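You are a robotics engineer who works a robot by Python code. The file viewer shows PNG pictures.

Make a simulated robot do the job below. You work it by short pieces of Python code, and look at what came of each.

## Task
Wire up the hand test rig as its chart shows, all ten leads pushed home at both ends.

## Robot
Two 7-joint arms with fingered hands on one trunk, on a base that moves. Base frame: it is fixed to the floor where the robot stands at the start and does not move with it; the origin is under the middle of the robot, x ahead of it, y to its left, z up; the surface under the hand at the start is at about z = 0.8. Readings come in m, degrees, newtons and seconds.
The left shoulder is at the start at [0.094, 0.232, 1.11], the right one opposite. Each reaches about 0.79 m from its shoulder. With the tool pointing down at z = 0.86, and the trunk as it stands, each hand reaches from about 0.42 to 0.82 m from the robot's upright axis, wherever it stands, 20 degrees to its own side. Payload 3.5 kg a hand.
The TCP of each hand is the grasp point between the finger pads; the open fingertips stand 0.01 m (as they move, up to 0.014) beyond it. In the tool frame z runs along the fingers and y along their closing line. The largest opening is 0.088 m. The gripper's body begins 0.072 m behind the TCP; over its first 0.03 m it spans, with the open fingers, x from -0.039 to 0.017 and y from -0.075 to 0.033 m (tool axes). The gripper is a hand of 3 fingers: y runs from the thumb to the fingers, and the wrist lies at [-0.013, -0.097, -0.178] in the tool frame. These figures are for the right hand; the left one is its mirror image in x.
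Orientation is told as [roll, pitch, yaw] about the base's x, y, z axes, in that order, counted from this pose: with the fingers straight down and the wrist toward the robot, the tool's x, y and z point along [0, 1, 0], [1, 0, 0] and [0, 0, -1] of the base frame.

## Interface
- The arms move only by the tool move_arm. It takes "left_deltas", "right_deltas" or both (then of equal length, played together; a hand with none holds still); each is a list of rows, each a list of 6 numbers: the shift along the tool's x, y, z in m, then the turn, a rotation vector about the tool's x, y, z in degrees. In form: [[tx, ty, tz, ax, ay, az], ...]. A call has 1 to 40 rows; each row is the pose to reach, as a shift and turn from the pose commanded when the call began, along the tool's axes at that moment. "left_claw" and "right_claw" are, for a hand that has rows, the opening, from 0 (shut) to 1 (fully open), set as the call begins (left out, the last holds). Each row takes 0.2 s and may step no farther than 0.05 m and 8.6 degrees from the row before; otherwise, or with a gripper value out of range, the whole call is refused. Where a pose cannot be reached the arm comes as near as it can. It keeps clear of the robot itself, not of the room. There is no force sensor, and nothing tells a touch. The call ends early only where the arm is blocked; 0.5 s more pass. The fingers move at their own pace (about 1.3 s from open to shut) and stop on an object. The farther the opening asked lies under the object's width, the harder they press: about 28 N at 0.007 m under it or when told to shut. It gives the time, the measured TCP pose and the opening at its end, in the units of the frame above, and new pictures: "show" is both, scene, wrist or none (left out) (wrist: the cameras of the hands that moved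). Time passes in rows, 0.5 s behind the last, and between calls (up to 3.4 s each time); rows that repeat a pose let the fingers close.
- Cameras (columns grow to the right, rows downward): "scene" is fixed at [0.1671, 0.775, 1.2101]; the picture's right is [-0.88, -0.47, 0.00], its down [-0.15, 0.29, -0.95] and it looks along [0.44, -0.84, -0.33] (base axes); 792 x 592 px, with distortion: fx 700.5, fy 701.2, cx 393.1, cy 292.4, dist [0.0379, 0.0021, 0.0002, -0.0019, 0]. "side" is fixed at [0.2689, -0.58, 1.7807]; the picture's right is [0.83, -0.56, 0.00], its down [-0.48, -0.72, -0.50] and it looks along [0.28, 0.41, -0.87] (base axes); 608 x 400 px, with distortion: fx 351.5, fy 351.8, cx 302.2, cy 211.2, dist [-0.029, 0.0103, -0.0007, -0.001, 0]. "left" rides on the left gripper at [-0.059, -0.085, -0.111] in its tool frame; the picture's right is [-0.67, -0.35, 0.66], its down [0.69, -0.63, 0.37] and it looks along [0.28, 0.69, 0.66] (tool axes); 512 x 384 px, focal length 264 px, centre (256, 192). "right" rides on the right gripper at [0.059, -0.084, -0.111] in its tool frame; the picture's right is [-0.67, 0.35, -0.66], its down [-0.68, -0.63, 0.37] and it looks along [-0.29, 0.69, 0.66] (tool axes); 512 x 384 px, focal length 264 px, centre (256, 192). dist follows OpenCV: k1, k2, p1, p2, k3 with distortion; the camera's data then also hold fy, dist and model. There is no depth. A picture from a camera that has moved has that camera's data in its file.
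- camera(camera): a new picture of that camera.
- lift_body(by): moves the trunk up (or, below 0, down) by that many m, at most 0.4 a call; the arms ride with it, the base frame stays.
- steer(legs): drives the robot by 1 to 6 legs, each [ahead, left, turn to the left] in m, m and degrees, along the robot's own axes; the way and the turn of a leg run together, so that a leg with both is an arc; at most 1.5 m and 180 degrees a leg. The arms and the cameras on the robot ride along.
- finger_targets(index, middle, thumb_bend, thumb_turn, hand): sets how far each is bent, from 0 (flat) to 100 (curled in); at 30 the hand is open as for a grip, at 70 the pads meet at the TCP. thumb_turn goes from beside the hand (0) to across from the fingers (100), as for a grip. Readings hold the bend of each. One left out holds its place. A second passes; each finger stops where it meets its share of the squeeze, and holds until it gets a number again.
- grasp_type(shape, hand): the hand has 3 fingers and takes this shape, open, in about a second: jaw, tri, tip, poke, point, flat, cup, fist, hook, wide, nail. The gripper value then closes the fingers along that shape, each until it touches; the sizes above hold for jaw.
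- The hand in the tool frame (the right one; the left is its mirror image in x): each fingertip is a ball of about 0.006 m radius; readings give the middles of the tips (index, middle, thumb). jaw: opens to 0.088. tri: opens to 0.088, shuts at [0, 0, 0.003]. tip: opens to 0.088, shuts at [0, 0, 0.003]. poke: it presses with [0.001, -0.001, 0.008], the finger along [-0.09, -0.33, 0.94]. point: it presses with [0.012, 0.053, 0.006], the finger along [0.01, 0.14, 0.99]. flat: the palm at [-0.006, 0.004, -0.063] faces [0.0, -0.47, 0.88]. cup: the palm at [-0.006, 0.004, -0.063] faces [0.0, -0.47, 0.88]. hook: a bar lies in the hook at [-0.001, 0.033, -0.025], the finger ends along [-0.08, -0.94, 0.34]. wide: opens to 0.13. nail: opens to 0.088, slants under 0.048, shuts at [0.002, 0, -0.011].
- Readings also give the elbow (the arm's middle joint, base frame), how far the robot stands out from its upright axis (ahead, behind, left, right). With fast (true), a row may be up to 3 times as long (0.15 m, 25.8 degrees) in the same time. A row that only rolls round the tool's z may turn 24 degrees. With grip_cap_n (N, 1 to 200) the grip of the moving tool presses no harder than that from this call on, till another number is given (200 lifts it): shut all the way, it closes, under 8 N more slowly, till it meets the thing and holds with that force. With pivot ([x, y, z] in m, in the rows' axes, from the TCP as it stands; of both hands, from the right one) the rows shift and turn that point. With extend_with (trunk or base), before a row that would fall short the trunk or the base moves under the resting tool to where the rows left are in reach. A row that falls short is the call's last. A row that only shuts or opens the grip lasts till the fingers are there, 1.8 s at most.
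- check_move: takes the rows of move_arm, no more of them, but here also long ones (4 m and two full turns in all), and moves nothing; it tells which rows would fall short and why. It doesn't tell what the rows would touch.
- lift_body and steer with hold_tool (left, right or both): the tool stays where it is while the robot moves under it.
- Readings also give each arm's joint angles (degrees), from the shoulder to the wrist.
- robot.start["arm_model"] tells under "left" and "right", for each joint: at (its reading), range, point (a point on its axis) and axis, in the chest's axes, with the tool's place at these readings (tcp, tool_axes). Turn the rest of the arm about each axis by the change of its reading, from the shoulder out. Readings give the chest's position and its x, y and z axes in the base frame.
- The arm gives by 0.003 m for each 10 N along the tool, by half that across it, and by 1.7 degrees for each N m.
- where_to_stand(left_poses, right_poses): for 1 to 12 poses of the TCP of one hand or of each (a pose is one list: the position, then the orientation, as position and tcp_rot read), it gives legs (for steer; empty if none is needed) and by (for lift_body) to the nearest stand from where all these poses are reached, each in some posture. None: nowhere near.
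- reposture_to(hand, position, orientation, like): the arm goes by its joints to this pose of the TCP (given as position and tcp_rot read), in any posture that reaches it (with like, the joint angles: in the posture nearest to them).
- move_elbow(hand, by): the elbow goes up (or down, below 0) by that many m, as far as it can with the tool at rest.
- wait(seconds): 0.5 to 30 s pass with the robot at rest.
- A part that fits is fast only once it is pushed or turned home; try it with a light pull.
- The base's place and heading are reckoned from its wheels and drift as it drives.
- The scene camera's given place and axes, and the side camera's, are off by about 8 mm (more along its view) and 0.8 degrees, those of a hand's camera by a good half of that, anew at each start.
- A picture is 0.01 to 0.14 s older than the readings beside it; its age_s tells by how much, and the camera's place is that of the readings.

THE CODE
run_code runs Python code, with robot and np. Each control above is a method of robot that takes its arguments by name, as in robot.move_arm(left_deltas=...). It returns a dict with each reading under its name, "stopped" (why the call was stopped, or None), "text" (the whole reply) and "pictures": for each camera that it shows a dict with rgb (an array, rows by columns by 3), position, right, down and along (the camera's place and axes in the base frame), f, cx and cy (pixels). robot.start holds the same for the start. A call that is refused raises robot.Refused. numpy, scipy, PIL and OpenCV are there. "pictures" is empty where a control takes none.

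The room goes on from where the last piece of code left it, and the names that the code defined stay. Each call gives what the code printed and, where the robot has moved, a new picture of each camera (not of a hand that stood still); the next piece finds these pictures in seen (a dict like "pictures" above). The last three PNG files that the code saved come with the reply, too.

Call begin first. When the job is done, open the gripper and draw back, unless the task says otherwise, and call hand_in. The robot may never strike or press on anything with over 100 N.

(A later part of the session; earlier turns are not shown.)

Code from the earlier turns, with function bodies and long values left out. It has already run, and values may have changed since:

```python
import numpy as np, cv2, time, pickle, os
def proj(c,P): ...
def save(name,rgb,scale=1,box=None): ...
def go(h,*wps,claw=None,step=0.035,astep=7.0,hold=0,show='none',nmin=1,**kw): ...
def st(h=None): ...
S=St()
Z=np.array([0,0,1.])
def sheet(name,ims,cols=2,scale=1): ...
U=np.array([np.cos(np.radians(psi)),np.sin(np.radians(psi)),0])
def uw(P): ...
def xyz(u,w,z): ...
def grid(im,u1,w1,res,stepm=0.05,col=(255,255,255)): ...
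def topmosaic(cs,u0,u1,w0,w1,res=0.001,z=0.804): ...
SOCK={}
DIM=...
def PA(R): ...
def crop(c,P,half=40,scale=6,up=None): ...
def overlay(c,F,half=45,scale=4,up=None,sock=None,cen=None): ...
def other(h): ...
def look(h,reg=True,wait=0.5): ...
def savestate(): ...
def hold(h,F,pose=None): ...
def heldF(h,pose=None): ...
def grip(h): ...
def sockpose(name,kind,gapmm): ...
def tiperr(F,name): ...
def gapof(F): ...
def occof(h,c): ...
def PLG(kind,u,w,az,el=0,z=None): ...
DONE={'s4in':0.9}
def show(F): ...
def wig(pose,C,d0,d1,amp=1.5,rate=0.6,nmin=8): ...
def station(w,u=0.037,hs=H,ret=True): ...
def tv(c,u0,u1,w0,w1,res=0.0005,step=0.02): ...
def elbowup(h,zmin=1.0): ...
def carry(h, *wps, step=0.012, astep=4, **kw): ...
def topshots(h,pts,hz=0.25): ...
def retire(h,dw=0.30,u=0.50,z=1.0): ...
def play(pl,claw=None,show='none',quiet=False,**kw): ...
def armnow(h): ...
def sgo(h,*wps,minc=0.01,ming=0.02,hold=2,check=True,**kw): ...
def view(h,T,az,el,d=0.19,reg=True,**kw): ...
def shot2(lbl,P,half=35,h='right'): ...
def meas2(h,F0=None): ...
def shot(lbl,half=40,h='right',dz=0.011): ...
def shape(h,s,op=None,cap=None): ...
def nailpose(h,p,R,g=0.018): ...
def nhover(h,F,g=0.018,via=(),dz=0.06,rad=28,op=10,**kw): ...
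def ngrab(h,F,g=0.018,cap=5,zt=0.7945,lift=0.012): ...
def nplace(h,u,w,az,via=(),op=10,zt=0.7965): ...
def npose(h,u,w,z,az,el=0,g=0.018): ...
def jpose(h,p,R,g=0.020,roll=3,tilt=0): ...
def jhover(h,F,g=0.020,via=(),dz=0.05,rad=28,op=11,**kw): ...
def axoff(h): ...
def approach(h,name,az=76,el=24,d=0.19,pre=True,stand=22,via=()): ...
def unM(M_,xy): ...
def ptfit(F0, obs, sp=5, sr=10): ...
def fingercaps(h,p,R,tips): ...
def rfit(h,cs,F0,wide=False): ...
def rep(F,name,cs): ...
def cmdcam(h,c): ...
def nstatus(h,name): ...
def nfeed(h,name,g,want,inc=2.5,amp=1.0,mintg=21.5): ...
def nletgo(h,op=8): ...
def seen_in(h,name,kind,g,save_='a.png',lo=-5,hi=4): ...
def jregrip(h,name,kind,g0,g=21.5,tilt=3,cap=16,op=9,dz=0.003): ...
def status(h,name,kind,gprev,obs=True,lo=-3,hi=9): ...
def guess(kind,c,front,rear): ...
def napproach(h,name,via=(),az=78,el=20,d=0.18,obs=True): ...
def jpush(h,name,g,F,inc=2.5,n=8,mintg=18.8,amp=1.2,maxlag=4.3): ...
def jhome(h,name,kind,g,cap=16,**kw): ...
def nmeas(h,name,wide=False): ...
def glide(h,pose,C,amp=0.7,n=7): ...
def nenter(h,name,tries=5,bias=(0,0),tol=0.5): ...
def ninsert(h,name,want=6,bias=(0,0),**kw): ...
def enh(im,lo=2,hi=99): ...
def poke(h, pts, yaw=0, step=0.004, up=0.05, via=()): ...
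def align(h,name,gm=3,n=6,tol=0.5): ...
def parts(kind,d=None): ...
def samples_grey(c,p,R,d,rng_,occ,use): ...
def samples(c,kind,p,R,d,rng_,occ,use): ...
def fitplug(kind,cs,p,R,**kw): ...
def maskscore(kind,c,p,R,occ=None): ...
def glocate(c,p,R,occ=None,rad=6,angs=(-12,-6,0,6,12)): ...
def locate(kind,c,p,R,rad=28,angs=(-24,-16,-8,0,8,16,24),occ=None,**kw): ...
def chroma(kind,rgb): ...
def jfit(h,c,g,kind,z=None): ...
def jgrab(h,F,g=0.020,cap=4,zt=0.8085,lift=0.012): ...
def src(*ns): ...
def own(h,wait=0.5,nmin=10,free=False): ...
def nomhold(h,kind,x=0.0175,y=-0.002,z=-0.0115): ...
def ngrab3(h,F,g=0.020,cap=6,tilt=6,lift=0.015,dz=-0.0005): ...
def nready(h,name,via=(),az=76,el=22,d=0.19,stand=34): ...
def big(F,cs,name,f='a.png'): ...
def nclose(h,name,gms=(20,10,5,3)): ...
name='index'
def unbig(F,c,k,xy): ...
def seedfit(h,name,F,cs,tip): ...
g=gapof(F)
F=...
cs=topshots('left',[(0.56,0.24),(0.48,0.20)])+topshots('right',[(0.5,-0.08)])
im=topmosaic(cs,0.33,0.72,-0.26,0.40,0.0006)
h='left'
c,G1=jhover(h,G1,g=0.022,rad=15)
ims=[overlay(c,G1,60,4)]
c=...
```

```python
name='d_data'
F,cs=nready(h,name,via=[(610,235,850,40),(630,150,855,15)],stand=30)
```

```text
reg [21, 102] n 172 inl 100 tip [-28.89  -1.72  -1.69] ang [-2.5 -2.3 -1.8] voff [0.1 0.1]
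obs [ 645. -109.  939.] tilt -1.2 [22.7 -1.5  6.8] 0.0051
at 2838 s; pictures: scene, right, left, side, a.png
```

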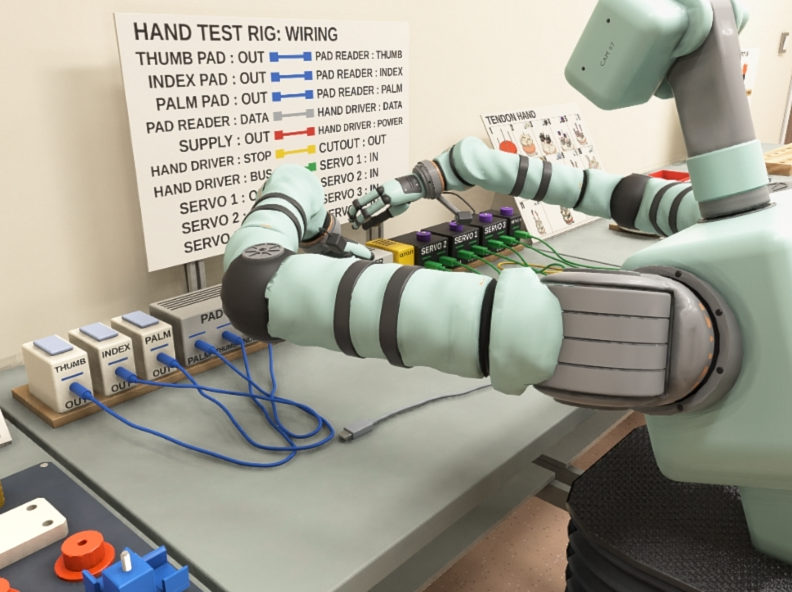

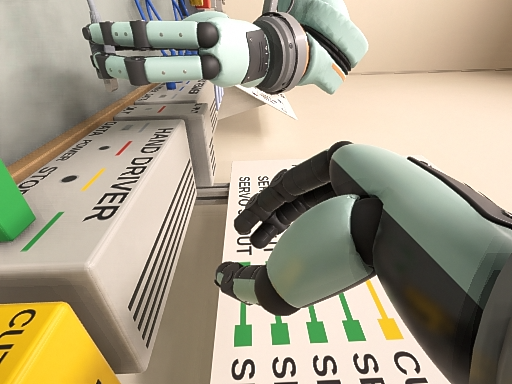

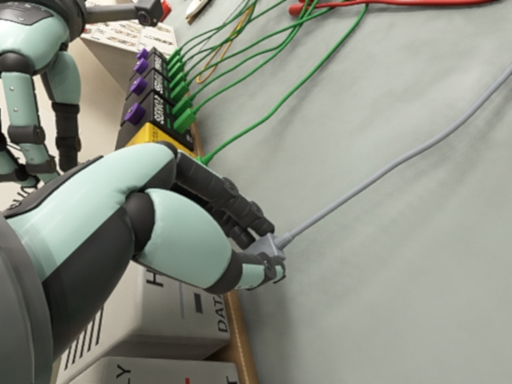

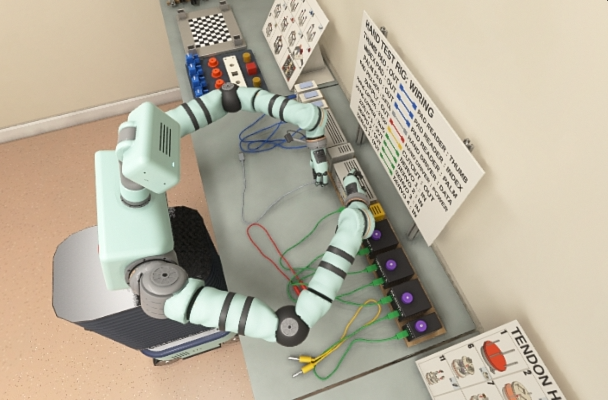

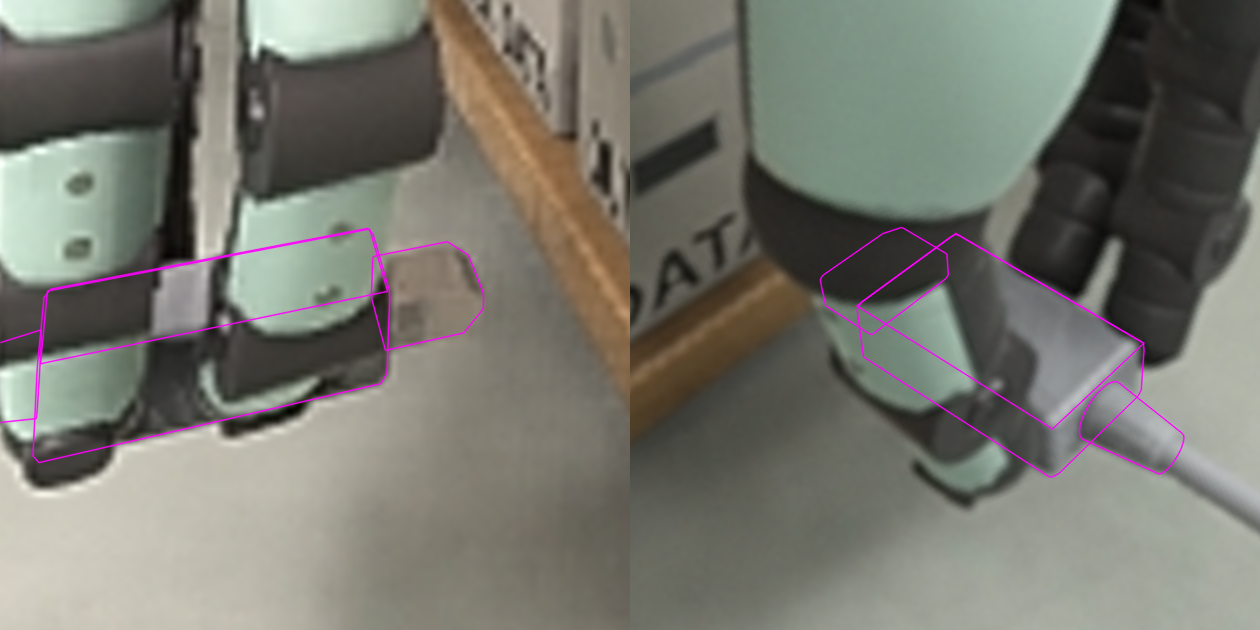

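```python
print(grip(h))
F,cs=nclose(h,name,(15,7,4,3)); print(grip(h)); save('b.png',enh(crop(cs[1],xyz(*SOCK[name])-U*0.006,24,15,Z)[0]))
```

```text
(0.0051, [[-4.6, 7.2, 4.3], [10.2, 10.4, 2.9], [0.7, -16.2, 3.9]], [67.0, 66.0, 67.0, 100.0])
 reg [24, 95] n 161 inl 70 tip [-14.28  -0.81   1.27] ang [0.4 1.4 1.3] voff [0.4 0.5]
 reg [23, 89] n 166 inl 88 tip [-7.96 -0.1   0.09] ang [-1.5  0.1 -0.4] voff [0.1 0.1]
 reg [26, 83] n 161 inl 85 tip [-3.46 -0.6   0.57] ang [-0.5  0.2  0.8] voff [0.2 0.2]
 reg [27, 84] n 163 inl 87 tip [-3.4   0.18  0.08] ang [ 1.   0.4 -0. ] voff [0.1 0.2]
tilt -3.1 [22.2 -1.3  5.3] 0.0077
(0.0077, [[-5.0, 8.8, 4.0], [8.9, 10.1, 3.1], [1.0, -17.2, 3.1]], [67.0, 67.0, 66.0, 100.0])
at 2843 s; pictures: scene, left, side, a.png, b.png
```

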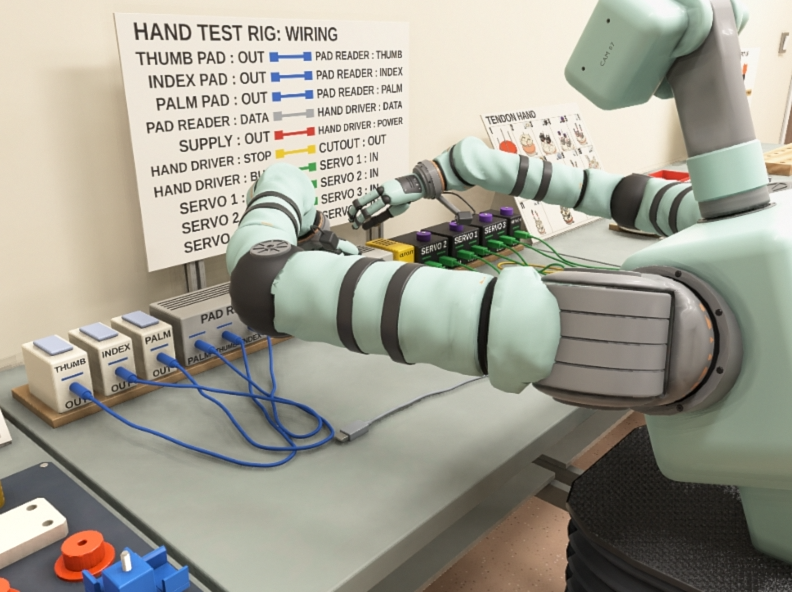

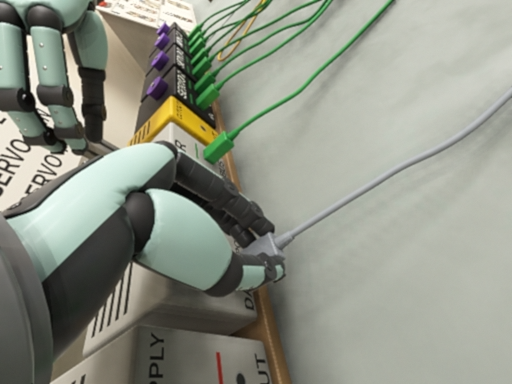

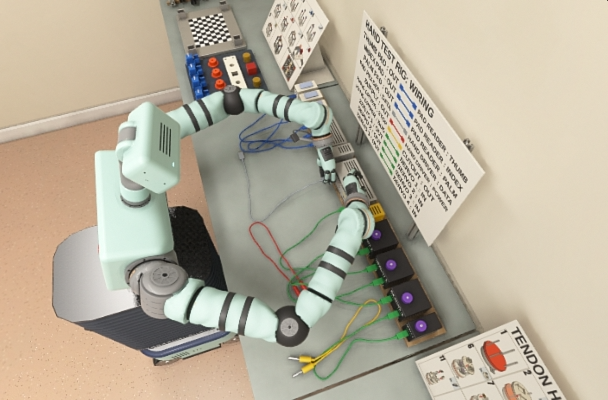

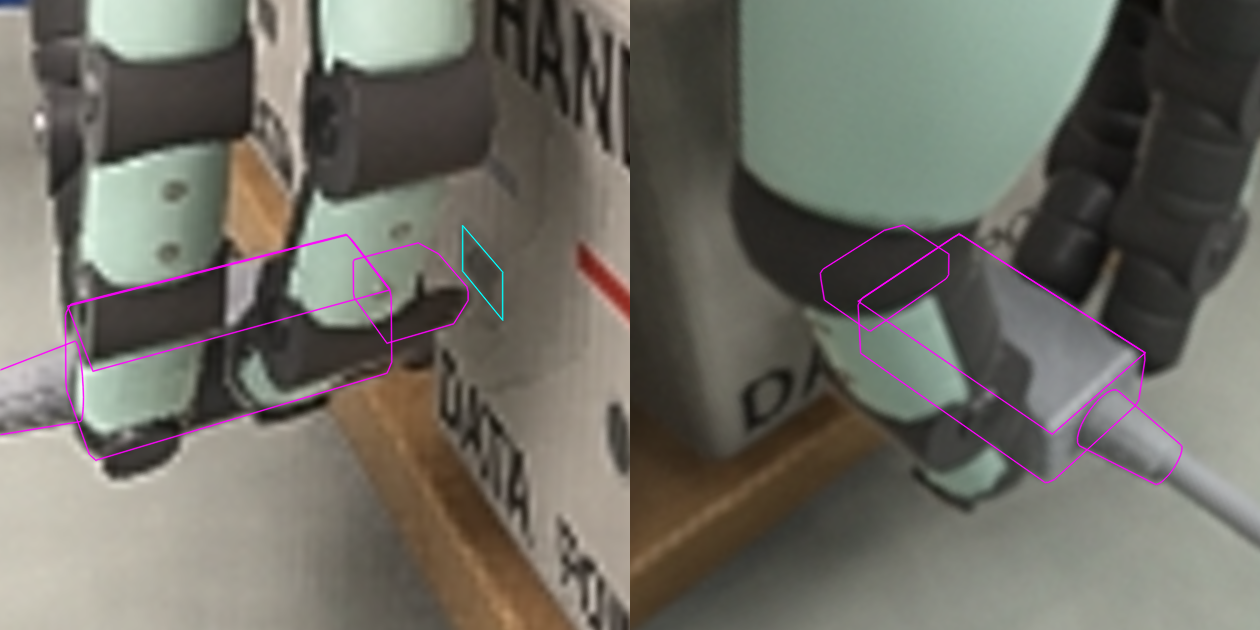

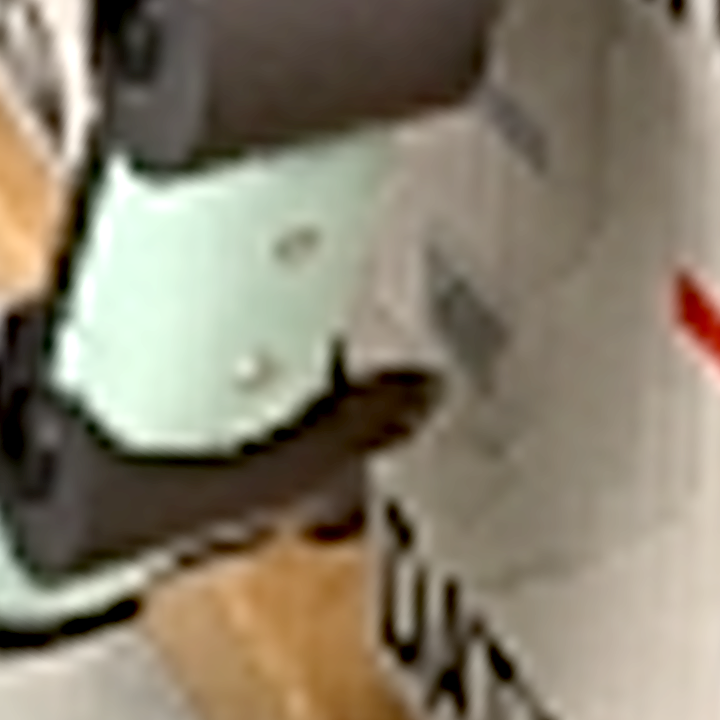

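```python
r=nenter(h,name,bias=(0,0),tries=3)
if r is not None:
    g,F,cs=nfeed(h,name,r[0],4.5,inc=2.0,mintg=20); print(g)
else: F,cs=nmeas(h,name)
big(F,cs,name); print(grip(h))
```

```text
reg [24, 83] n 163 inl 77 tip [-2.77  0.9   0.64] ang [0.4 0.1 0.6] voff [0.3 0.4]
 reg [22, 81] n 156 inl 87 tip [-1.1  -0.45 -0.77] ang [-0.3  0.7  0.9] voff [0.1 0.2]
 reg [24, 82] n 172 inl 85 tip [-2.23 -0.39  0.36] ang [-0.4 -0.3 -0.8] voff [0.1 0.1]
 tcp gap 29.9 e [-0.7  0.3  0.1] | plug gap 10.2 tip [-0.79  0.21  0.37] ang [ 0.3 -0.6 -0.7] inl 63 inhand [20.4 -1.4  5.2] w 0.0082
 tcp gap 29.0 e [-0.3 -0.7 -0.2] | plug gap 8.8 tip [ 0.63 -0.92 -0.01] ang [-0.2 -0.2  1.8] inl 65 inhand [20.9 -1.   5.4] w 0.0074
miss; bias [0.6   0.007]
 reg [24, 79] n 169 inl 85 tip [-1.67 -1.58  0.03] ang [-2.3 -1.4  0.3] voff [0.1 0.1]
 reg [27, 83] n 164 inl 86 tip [-2.56  0.9  -0.17] ang [ 1.3  0.2 -0.8] voff [0.  0.1]
 tcp gap 29.9 e [-0.5  0.3  0.3] | plug gap 10.0 tip [-0.61  1.04 -0.52] ang [ 1.1 -0.8 -0.3] inl 54 inhand [20.5 -0.9  6.4] w 0.0052
 tcp gap 29.3 e [-0.7 -0.6 -0.9] | plug gap 9.2 tip [ 0.17  1.83 -0.88] ang [ 4.1  0.5 -1. ] inl 65 inhand [20.9 -1.7  5.9] w 0.005
miss; bias [0.113 0.357]
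 reg [31, 83] n 173 inl 85 tip [-1.72  1.23 -1.23] ang [ 0.6 -0.2 -1.3] voff [0.1 0.1]
 reg [27, 80] n 165 inl 87 tip [-2.41  2.08  1.6 ] ang [ 2.   0.6 -1.3] voff [0.  0.1]
 reg [24, 84] n 154 inl 82 tip [-2.73 -0.83 -0.09] ang [0.5 0.3 1. ] voff [0.2 0.3]
 reg [24, 79] n 145 inl 77 tip [-0.86  0.12  0.24] ang [-0.7 -0.3  0.5] voff [0.2 0.2]
 tcp gap 30.5 e [-0.7 -0.7 -0.3] | plug gap 9.1 tip [ 0.33 -0.32  0.67] ang [-0.6  0.4 -1. ] inl 80 inhand [22.  -1.5  5.4] w 0.0054
 tcp gap 29.5 e [-0.3  0.3  0.1] | plug gap 8.0 tip [ 1.38 -0.29  0.6 ] ang [-0.8  0.4 -0.8] inl 73 inhand [22.1 -1.3  5.5] w 0.0054
 tcp gap 28.0 e [-0.4 -0.1  0.1] | plug gap 7.9 tip [ 1.45 -1.37 -0.08] ang [-2.1 -0.5  3.1] inl 59 inhand [20.6 -0.7  6.3] w 0.0054
 tcp gap 26.7 e [-0.8  0.  -0.9] | plug gap 7.1 tip [ 2.25 -1.37 -0.89] ang [-2.  -0.1  2.3] inl 57 inhand [20.1 -0.7  6.3] w 0.0054
stall
7.1
(0.0054, [[-4.9, 8.4, 3.3], [9.1, 9.8, 4.3], [1.1, -16.1, 4.3]], [66.0, 66.0, 67.0, 100.0])
at 2879 s; pictures: scene, left, side, a.png
```

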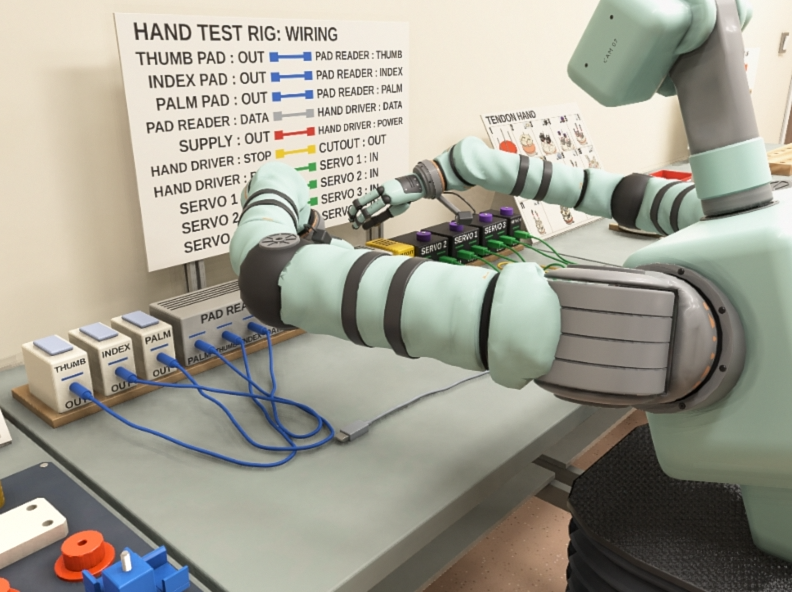

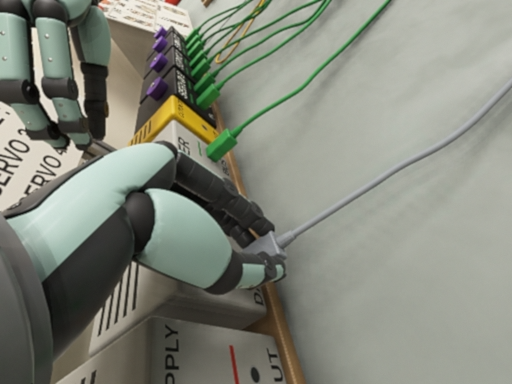

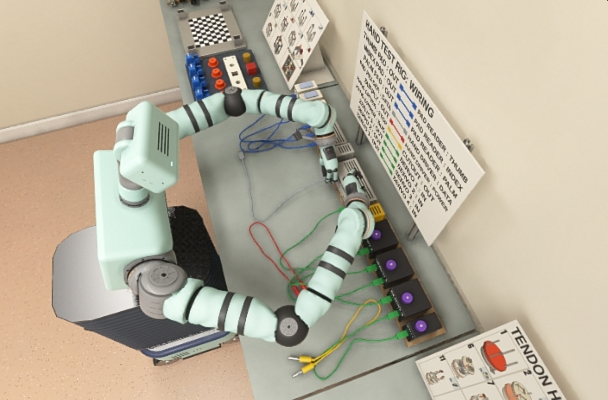

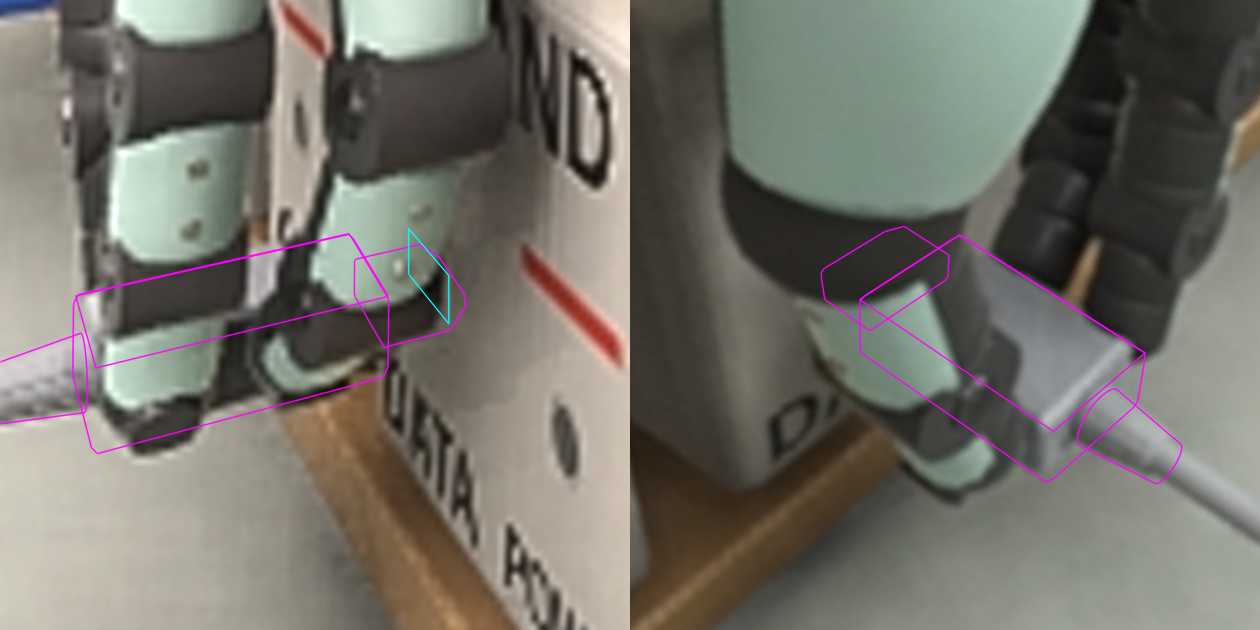

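```python
code='''
def gstatus(h,name,dxs=(0,1,2,-1,-2)):
    c=own(h); ca=look(other(h),wait=0); F0=heldF(h); occ=occof(h,c); best=None
    for dx in dxs:
        F=fitplug('grey',[c,ca],F0['p']+F0['R'][:,0]*dx/1000,F0['R'],sp=(1,1,1),sr=(2,2,2),rngs=(2.5,2.5,2),occ=occ,wt=(1,0.8,0.5),sview=0.5)
        if best is None or F['inl']>best['inl']: best=F
    F=best; hold(h,F); g=gapof(F); F['tg']=(S.uface-uw(S.cmd[h][0])[0])*1000
    print(' tcp gap %.1f e %s | plug gap %.1f tip %s ang %s inl %.0f inhand %s w %s'%(F['tg'],c['e'] and c['e'][0],g,tiperr(F,name),PA(F['R']).round(1),F['inl'],(S.held[h]['p']*1000).round(1),S.r[h+'_gripper_width']))
    return g,F,[c,ca]
'''
open('lib58.py','w').write(code); exec(code)
g,F,cs=gstatus(h,name); big(F,cs,name)
```

```text
tcp gap 26.7 e [ 0.  0. -0.] | plug gap 6.0 tip [ 3.43 -1.12 -0.74] ang [-1.6  0.   1.9] inl 74 inhand [21.3 -0.7  6. ] w 0.0054
at 2880 s; pictures: scene, side, a.png
```

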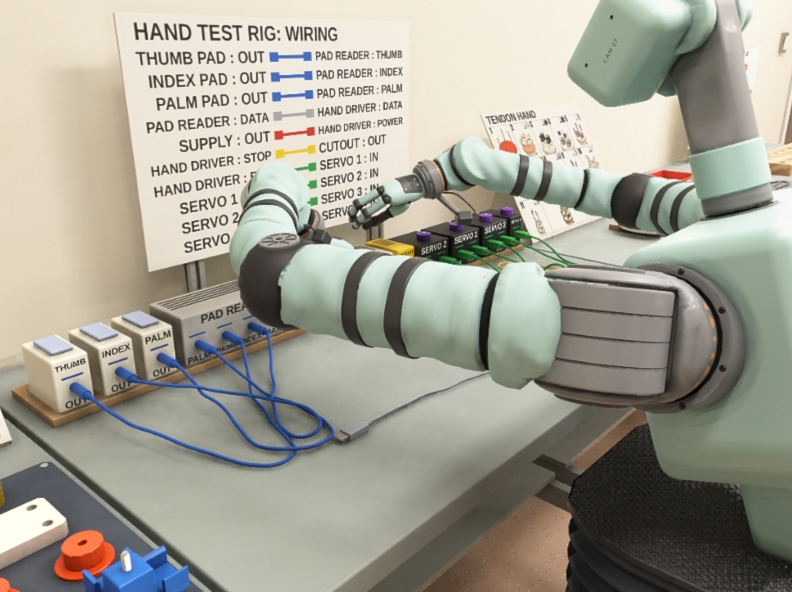

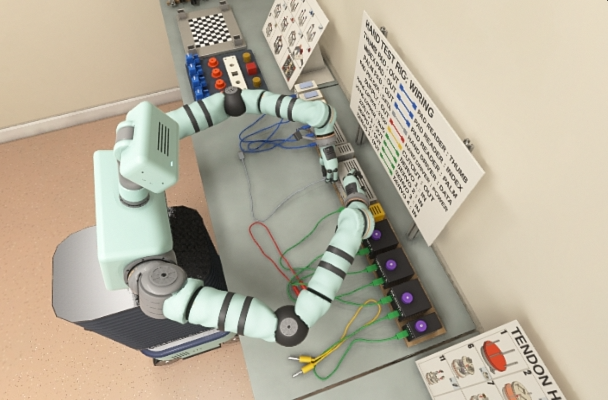

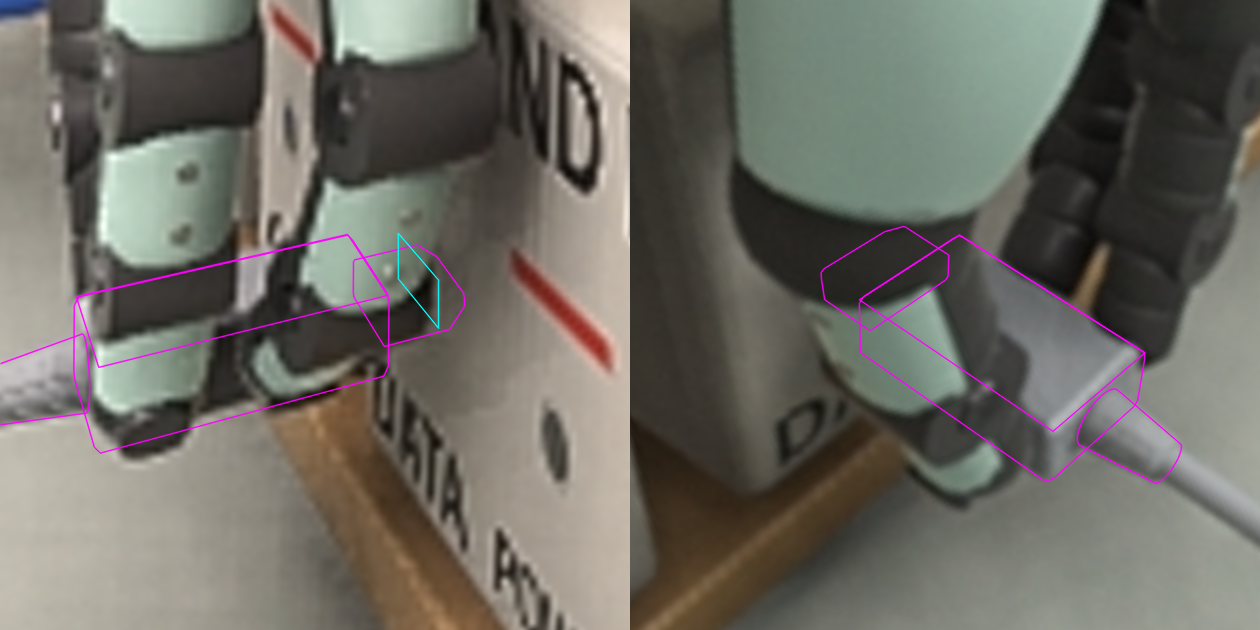

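```python
C=xyz(*SOCK[name])
go(h,(None,None),claw=0,hold=4,grip_cap_n=13); g,F,cs=gstatus(h,name)
for k in range(5):
    if F['tg']<19.5: break
    play({h:wig(S.cmd[h],C,0,min(2.2,F['tg']-18.5),1.0,nmin=7)}); g0=g; g,F,cs=gstatus(h,name,(0,1,-1,-2))
    if g<1.2: break
big(F,cs,name); print(grip(h))
```

```text
tcp gap 26.7 e [-0.   0.4 -0.1] | plug gap 5.9 tip [ 3.46 -0.63 -0.58] ang [-1.7 -0.1  1.8] inl 65 inhand [21.3 -0.9  5.8] w 0.0061
 tcp gap 25.0 e [-0.5 -0.4  0.7] | plug gap 4.9 tip [ 4.49 -0.06  0.96] ang [0.1 0.8 1.1] inl 83 inhand [20.7 -1.6  5.1] w 0.0058
 tcp gap 22.7 e [ 0.1  0.4 -0.5] | plug gap 3.9 tip [5.51 0.5  1.03] ang [-0.1  1.5  1.3] inl 75 inhand [19.4 -1.8  4.8] w 0.0056
 tcp gap 21.2 e [-0.7 -1.   0.4] | plug gap 0.8 tip [8.55 0.45 0.98] ang [ 2.   0.6 -0.1] inl 89 inhand [21.  -2.4  4.9] w 0.006
(0.006, [[-1.7, 8.4, 3.7], [9.3, 9.2, 3.0], [0.4, -16.4, 2.4]], [67.0, 67.0, 67.0, 100.0])
at 2888 s; pictures: scene, left, side, a.png
```

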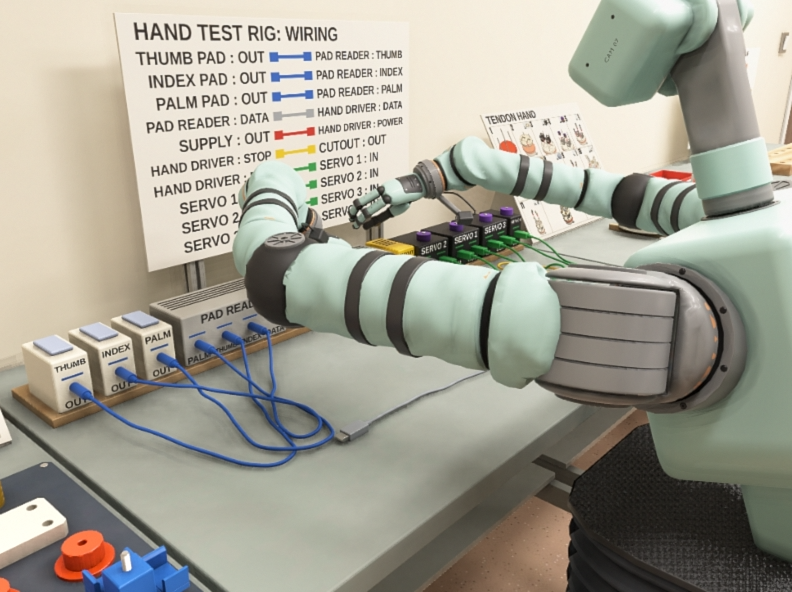

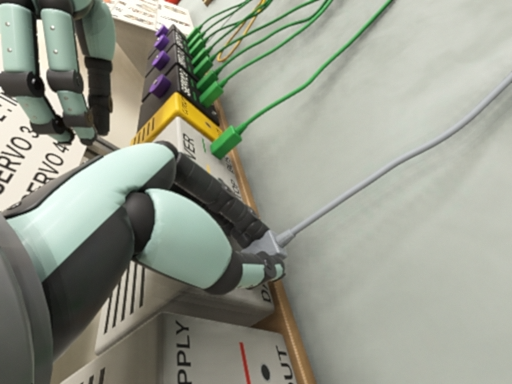

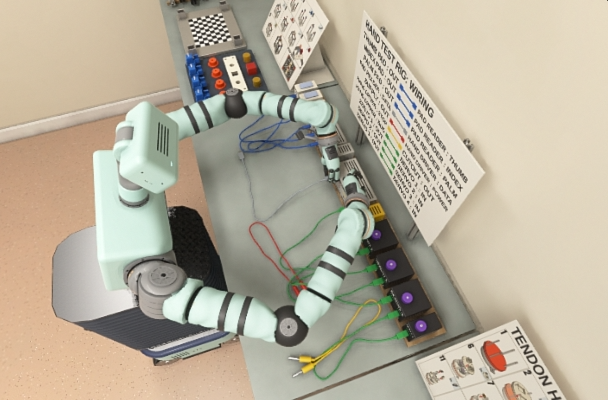

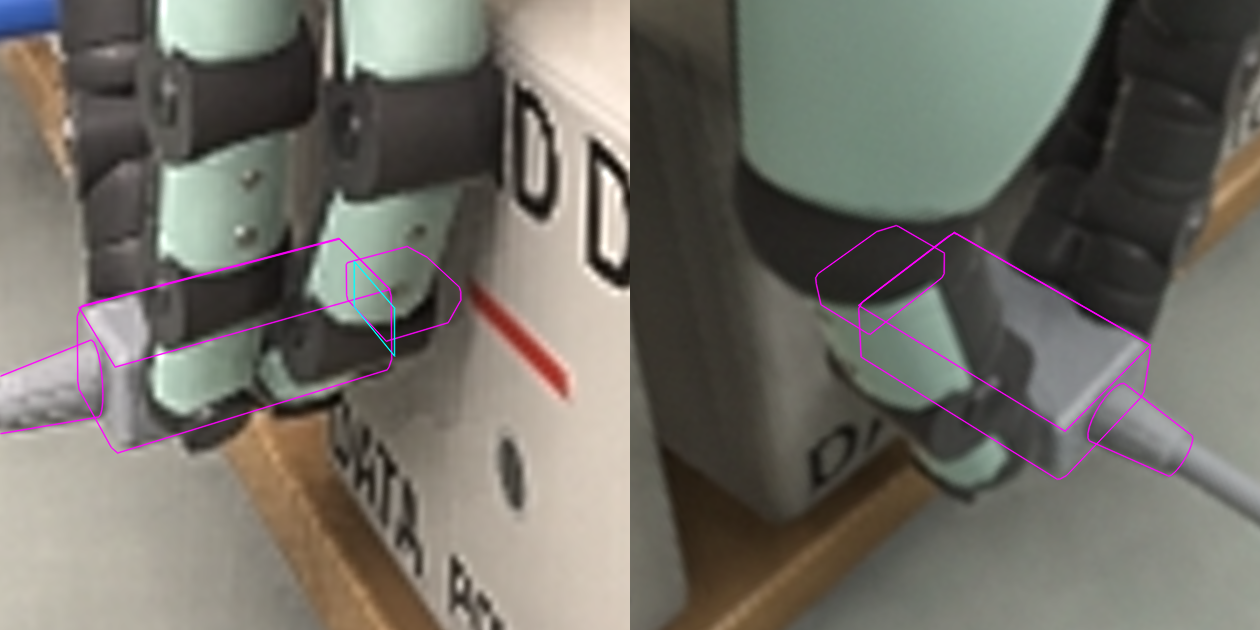

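```python
code='''
def gdone(h,name,extra=1.6):
    C=xyz(*SOCK[name]); play({h:wig(S.cmd[h],C,0,extra,0.8,nmin=7)}); g,F,cs=gstatus(h,name,(0,1,-1,-2))
    go(h,(S.cmd[h][0]-U*0.0008,None)); go(h,(None,None),claw=(DIM['grey'][1]+9)/88,hold=5)
    tp,tR=S.cmd[h]; go(h,(tp-U*0.002,None),(tp+Z*0.03-U*0.005,None),(tp+Z*0.07-U*0.05,None),step=0.01,hold=1)
    return gseen(h,name)
def gseen(h,name):
    c=own(h,free=True); c['use']=(0,1,2); cs=[look(other(h),wait=0),c]; C=xyz(*SOCK[name]); occ=dict(balls=fingercaps(h,*S.cmd[h],S.r[h+'_fingertips']),uface=True); best=None
    for g in (0,1,2,3,4,5,6):
        F=fitplug('grey',cs,*sockpose(name,'grey',g),sp=(1,1,1),sr=(2,2,2),rngs=(2.5,2.5,2),occ=occ,sview=0.5)
        if best is None or F['inl']>best['inl']: best=F
    F=best; DONE[name]=gapof(F); print('SEEN',name,show(F),'gap',gapof(F),[c['reg']['n'] for c in cs])
    sheet('a.png',[overlay(c_,F,40,6,Z) for c_ in cs]+[crop(cs[0],C,20,12,Z)[0]],3); return F,cs
'''
open('lib59.py','w').write(code); exec(code)
F,cs=gdone(h,name)
```

```text
tcp gap 20.4 e [-0.8  0.1  0.1] | plug gap 0.5 tip [8.88 0.59 1.04] ang [1.2 0.3 0.1] inl 94 inhand [20.6 -2.6  4.9] w 0.0066
SEEN d_data front [713.2 103.  840.1] ang [ 0.8 -0.1  1.1] n 234 med 0.20 q  gap 1.7 [85, 0]
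at 2896 s; pictures: scene, left, side, a.png
```

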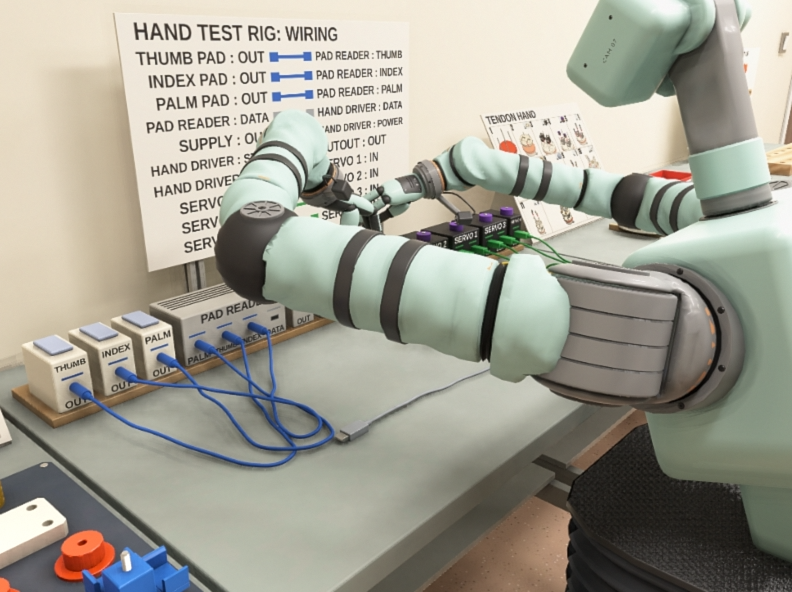

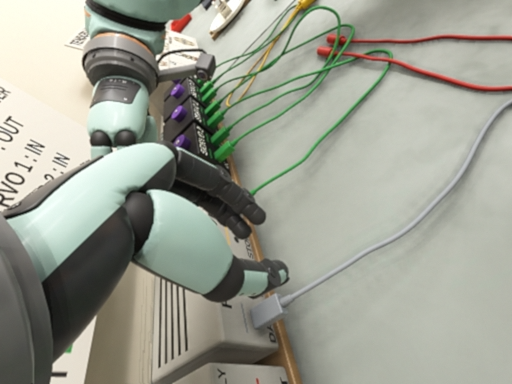

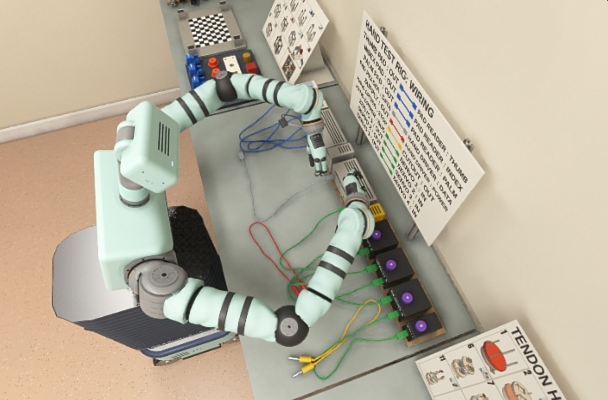

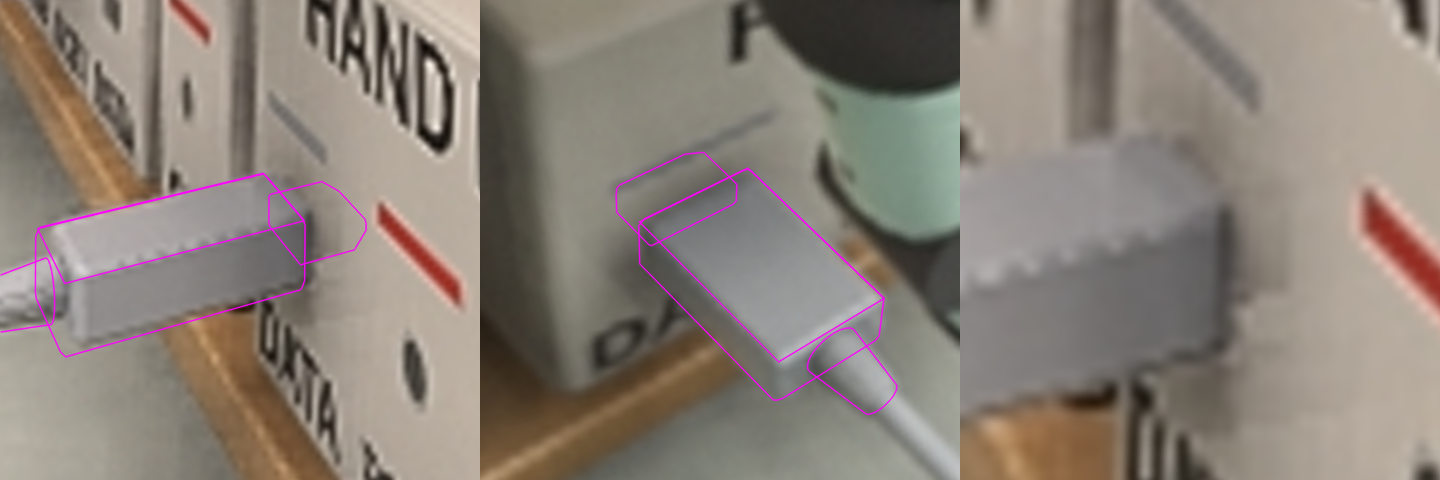

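```python
DONE['d_data']=0.5
retire('right',0.27); retire('left',0.27); elbowup('left',1.08)
_=station(0.15,-0.06,ret=False); retire('right',0.27)
cs=topshots('left',[(0.44,0.30)]); c=cs[0]; print(c['reg'])
save('a.png',tv(c,0.34,0.6,0.12,0.44,0.0004,0.02)); save('b.png',c['rgb'],2)
```

```text
base [-0.058  0.15  -0.21 ]
restand {'n': 99, 'med': 0.1, 'dx': array([ 1.46, -0.32,  0.7 , -0.11,  0.  , -0.07]), 'sd': array([0.38, 0.4 , 0.4 , 0.05, 0.11, 0.07])}
restand {'n': 150, 'med': 0.07, 'dx': array([-0.57,  0.29, -0.05,  0.02, -0.01, -0.14]), 'sd': array([0.31, 0.23, 0.35, 0.03, 0.09, 0.03])}
{'n': 74, 'med': 0.1, 'dx': array([ 1.34,  0.02, -0.6 ,  0.01, -0.08,  0.03]), 'sd': array([0.63, 0.63, 0.61, 0.07, 0.11, 0.1 ])}
at 2913 s; pictures: scene, right, left, side, a.png, b.png
```

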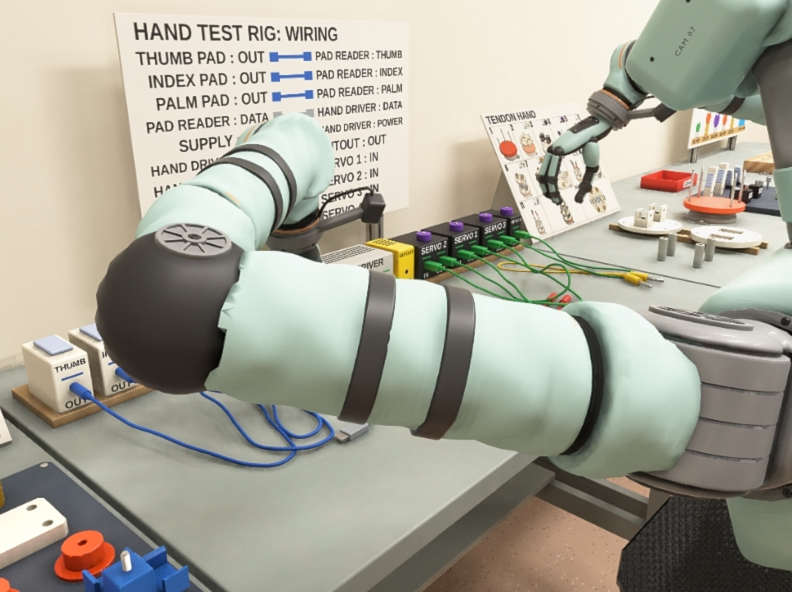

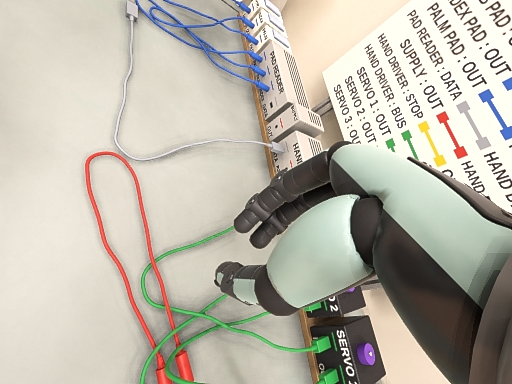

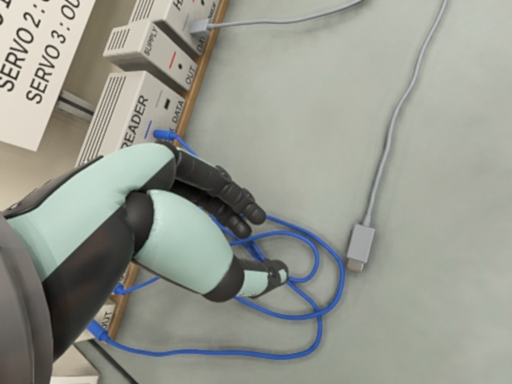

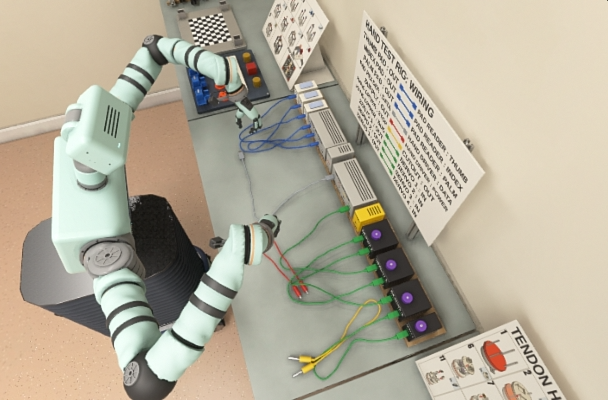

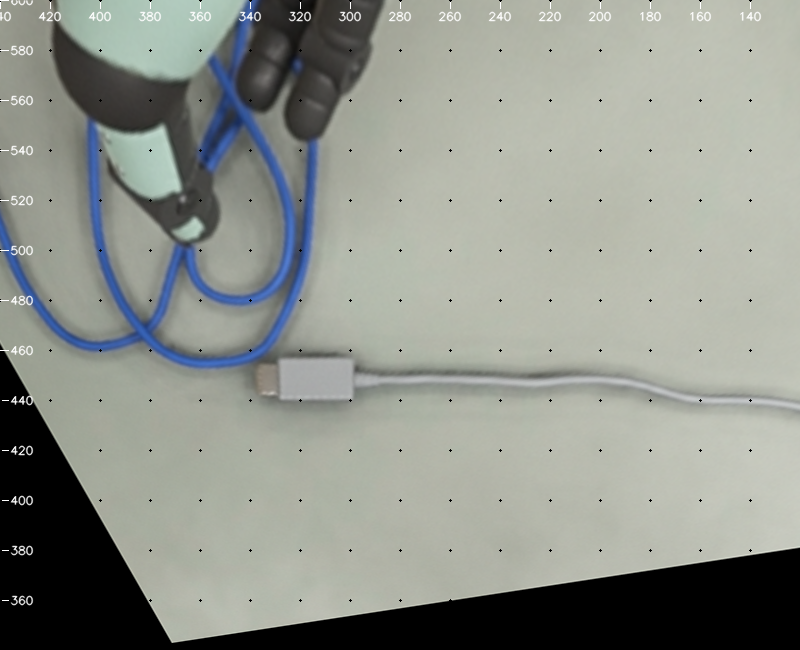

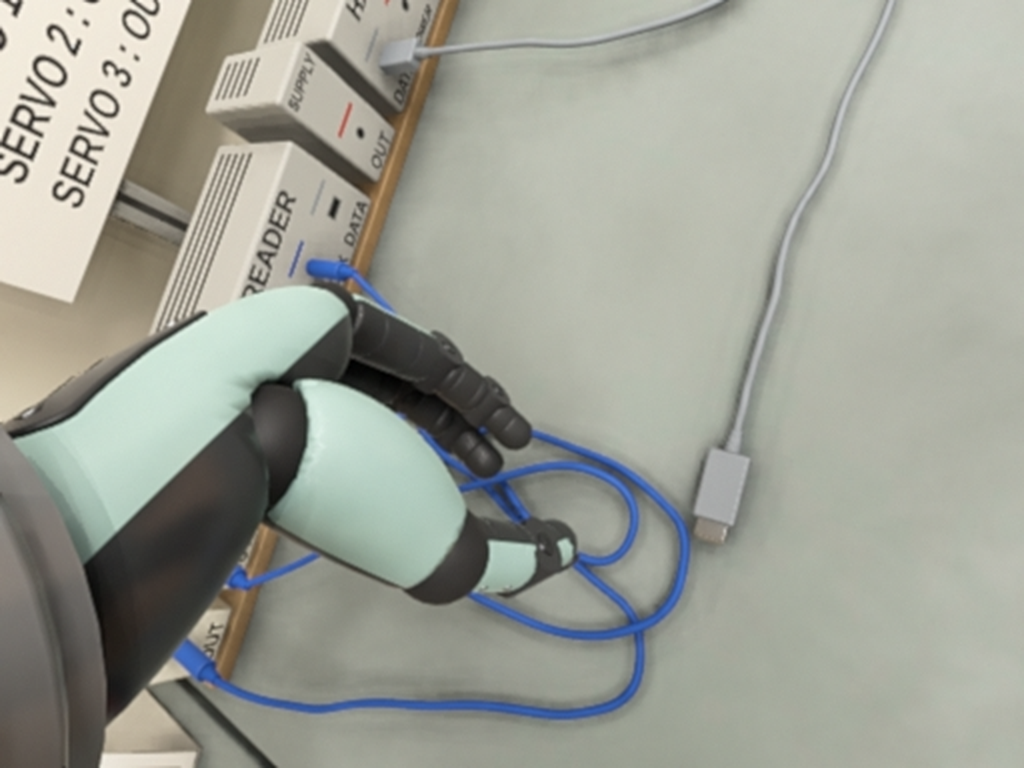

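```python
G2=PLG('grey',448,328,90); G2=locate('grey',c,G2['p'],G2['R'],20); print(show(G2))
c,G2=jhover(h,G2,g=0.022,rad=15,op=10)
gp,gR=jpose(h,G2['p'],G2['R'],0.022); gp[2]=0.8085
im=np.array(c['rgb']).copy(); im=cv2.resize(im,None,fx=3,fy=3,interpolation=cv2.INTER_CUBIC)
for t in S.r['left_fingertips']:
    P=gp+gR@np.array(t); uv=proj(c,P)[0]; r_=264.3*0.007/((P-c['position'])@c['along']); cv2.circle(im,tuple((uv*3+1).astype(int)),int(r_*3),(255,0,255),1); print((uw(P)*1000).round(0))
save('a.png',im[400:1152,500:1400])
```

```text
front [448.1 328.6 804.6] ang [90.3 -0.  -0. ] n 155 med 0.24 q 1.05
jhover front [448.3 328.6 804.6] ang [90.3 -0.  -0.1] n 101 med 0.19 q 0.83 reg 100
[468. 301. 807.]
[468. 317. 805.]
[428. 306. 804.]
at 2915 s; pictures: scene, left, side, a.png
```

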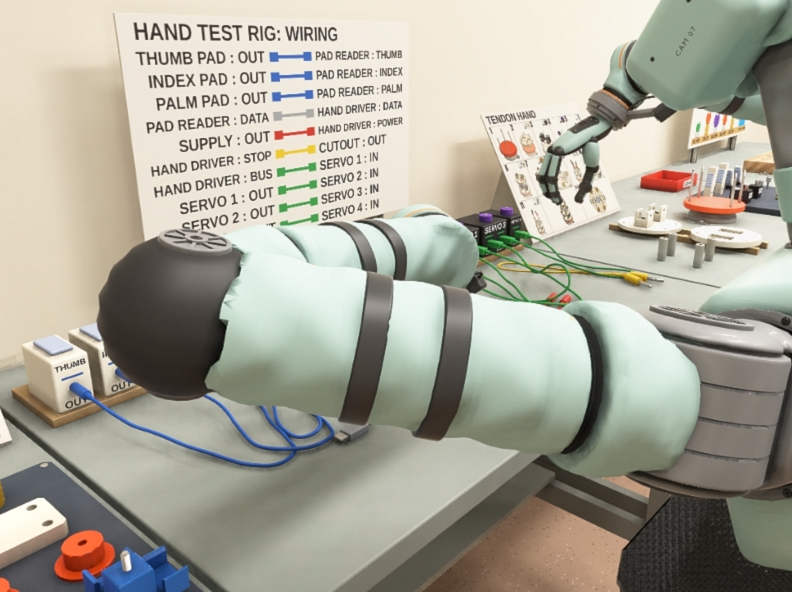

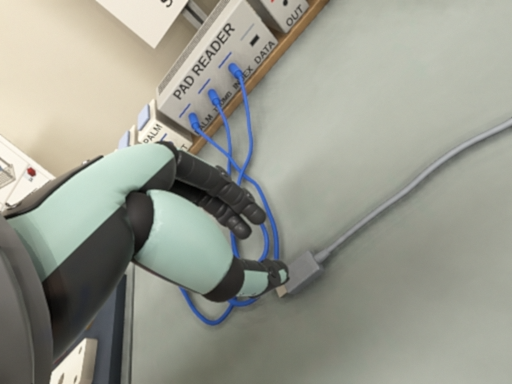

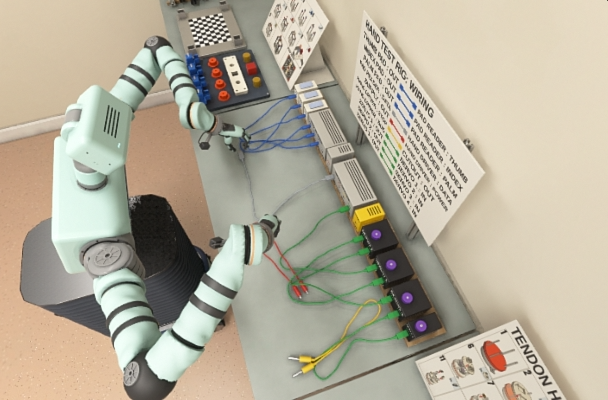

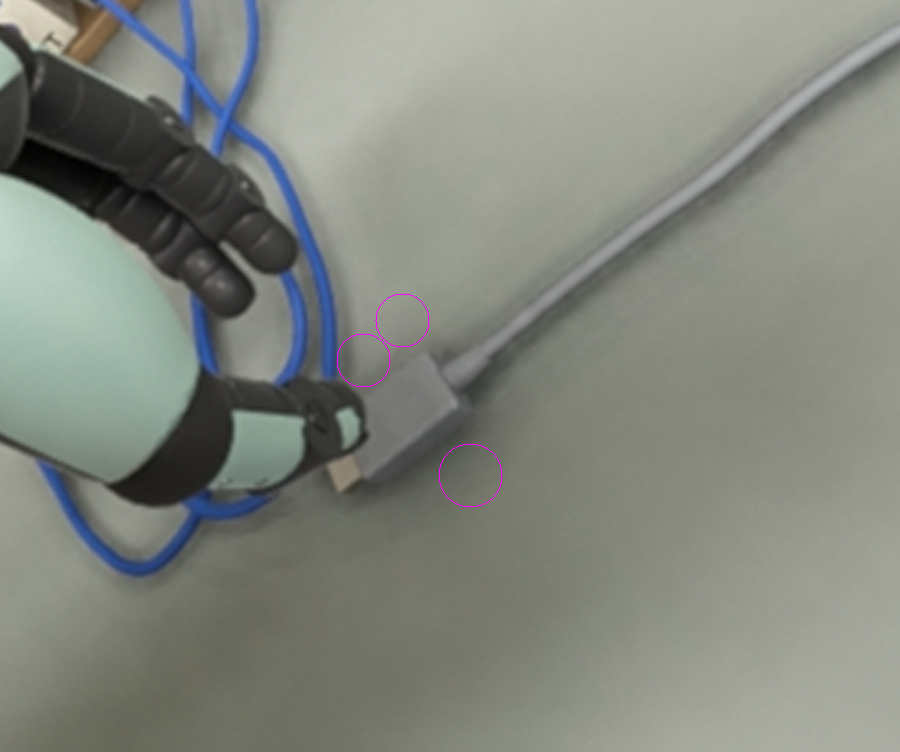

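```python
c,Fb=jgrab(h,G2,g=0.022,cap=6); ims=[overlay(c,Fb,60,4)]
carry(h,(448,305,830,88),(470,270,860,65),(540,230,870,25))
c=look(h); ims.append(cv2.resize(c['rgb'],(640,480))); sheet('a.png',ims,2); print(grip(h)); st(h)
```

```text
jheld front [442.8 327.2 814.5] ang [97.   2.3  0.6] n 104 med 0.24 q  [20.9 -5.7  5.5] (0.011, [[-5.5, 10.1, 2.9], [8.4, 8.2, 4.3], [-0.6, -17.2, 2.6]], [67.0, 68.0, 61.0, 100.0])
(0.011, [[-5.5, 10.1, 2.9], [8.4, 8.2, 4.3], [-0.6, -17.2, 2.6]], [67.0, 68.0, 61.0, 100.0])
left [0.5626, 0.073, 0.8767] [-2.1, -4.0, -87.3] w 0.011 q [99.2, 63.1, -64.5, 98.8, 124.3, -65.4, 2.7] elb [0.4705, 0.4512, 1.0217]
at 2929 s; pictures: scene, left, side, a.png
```

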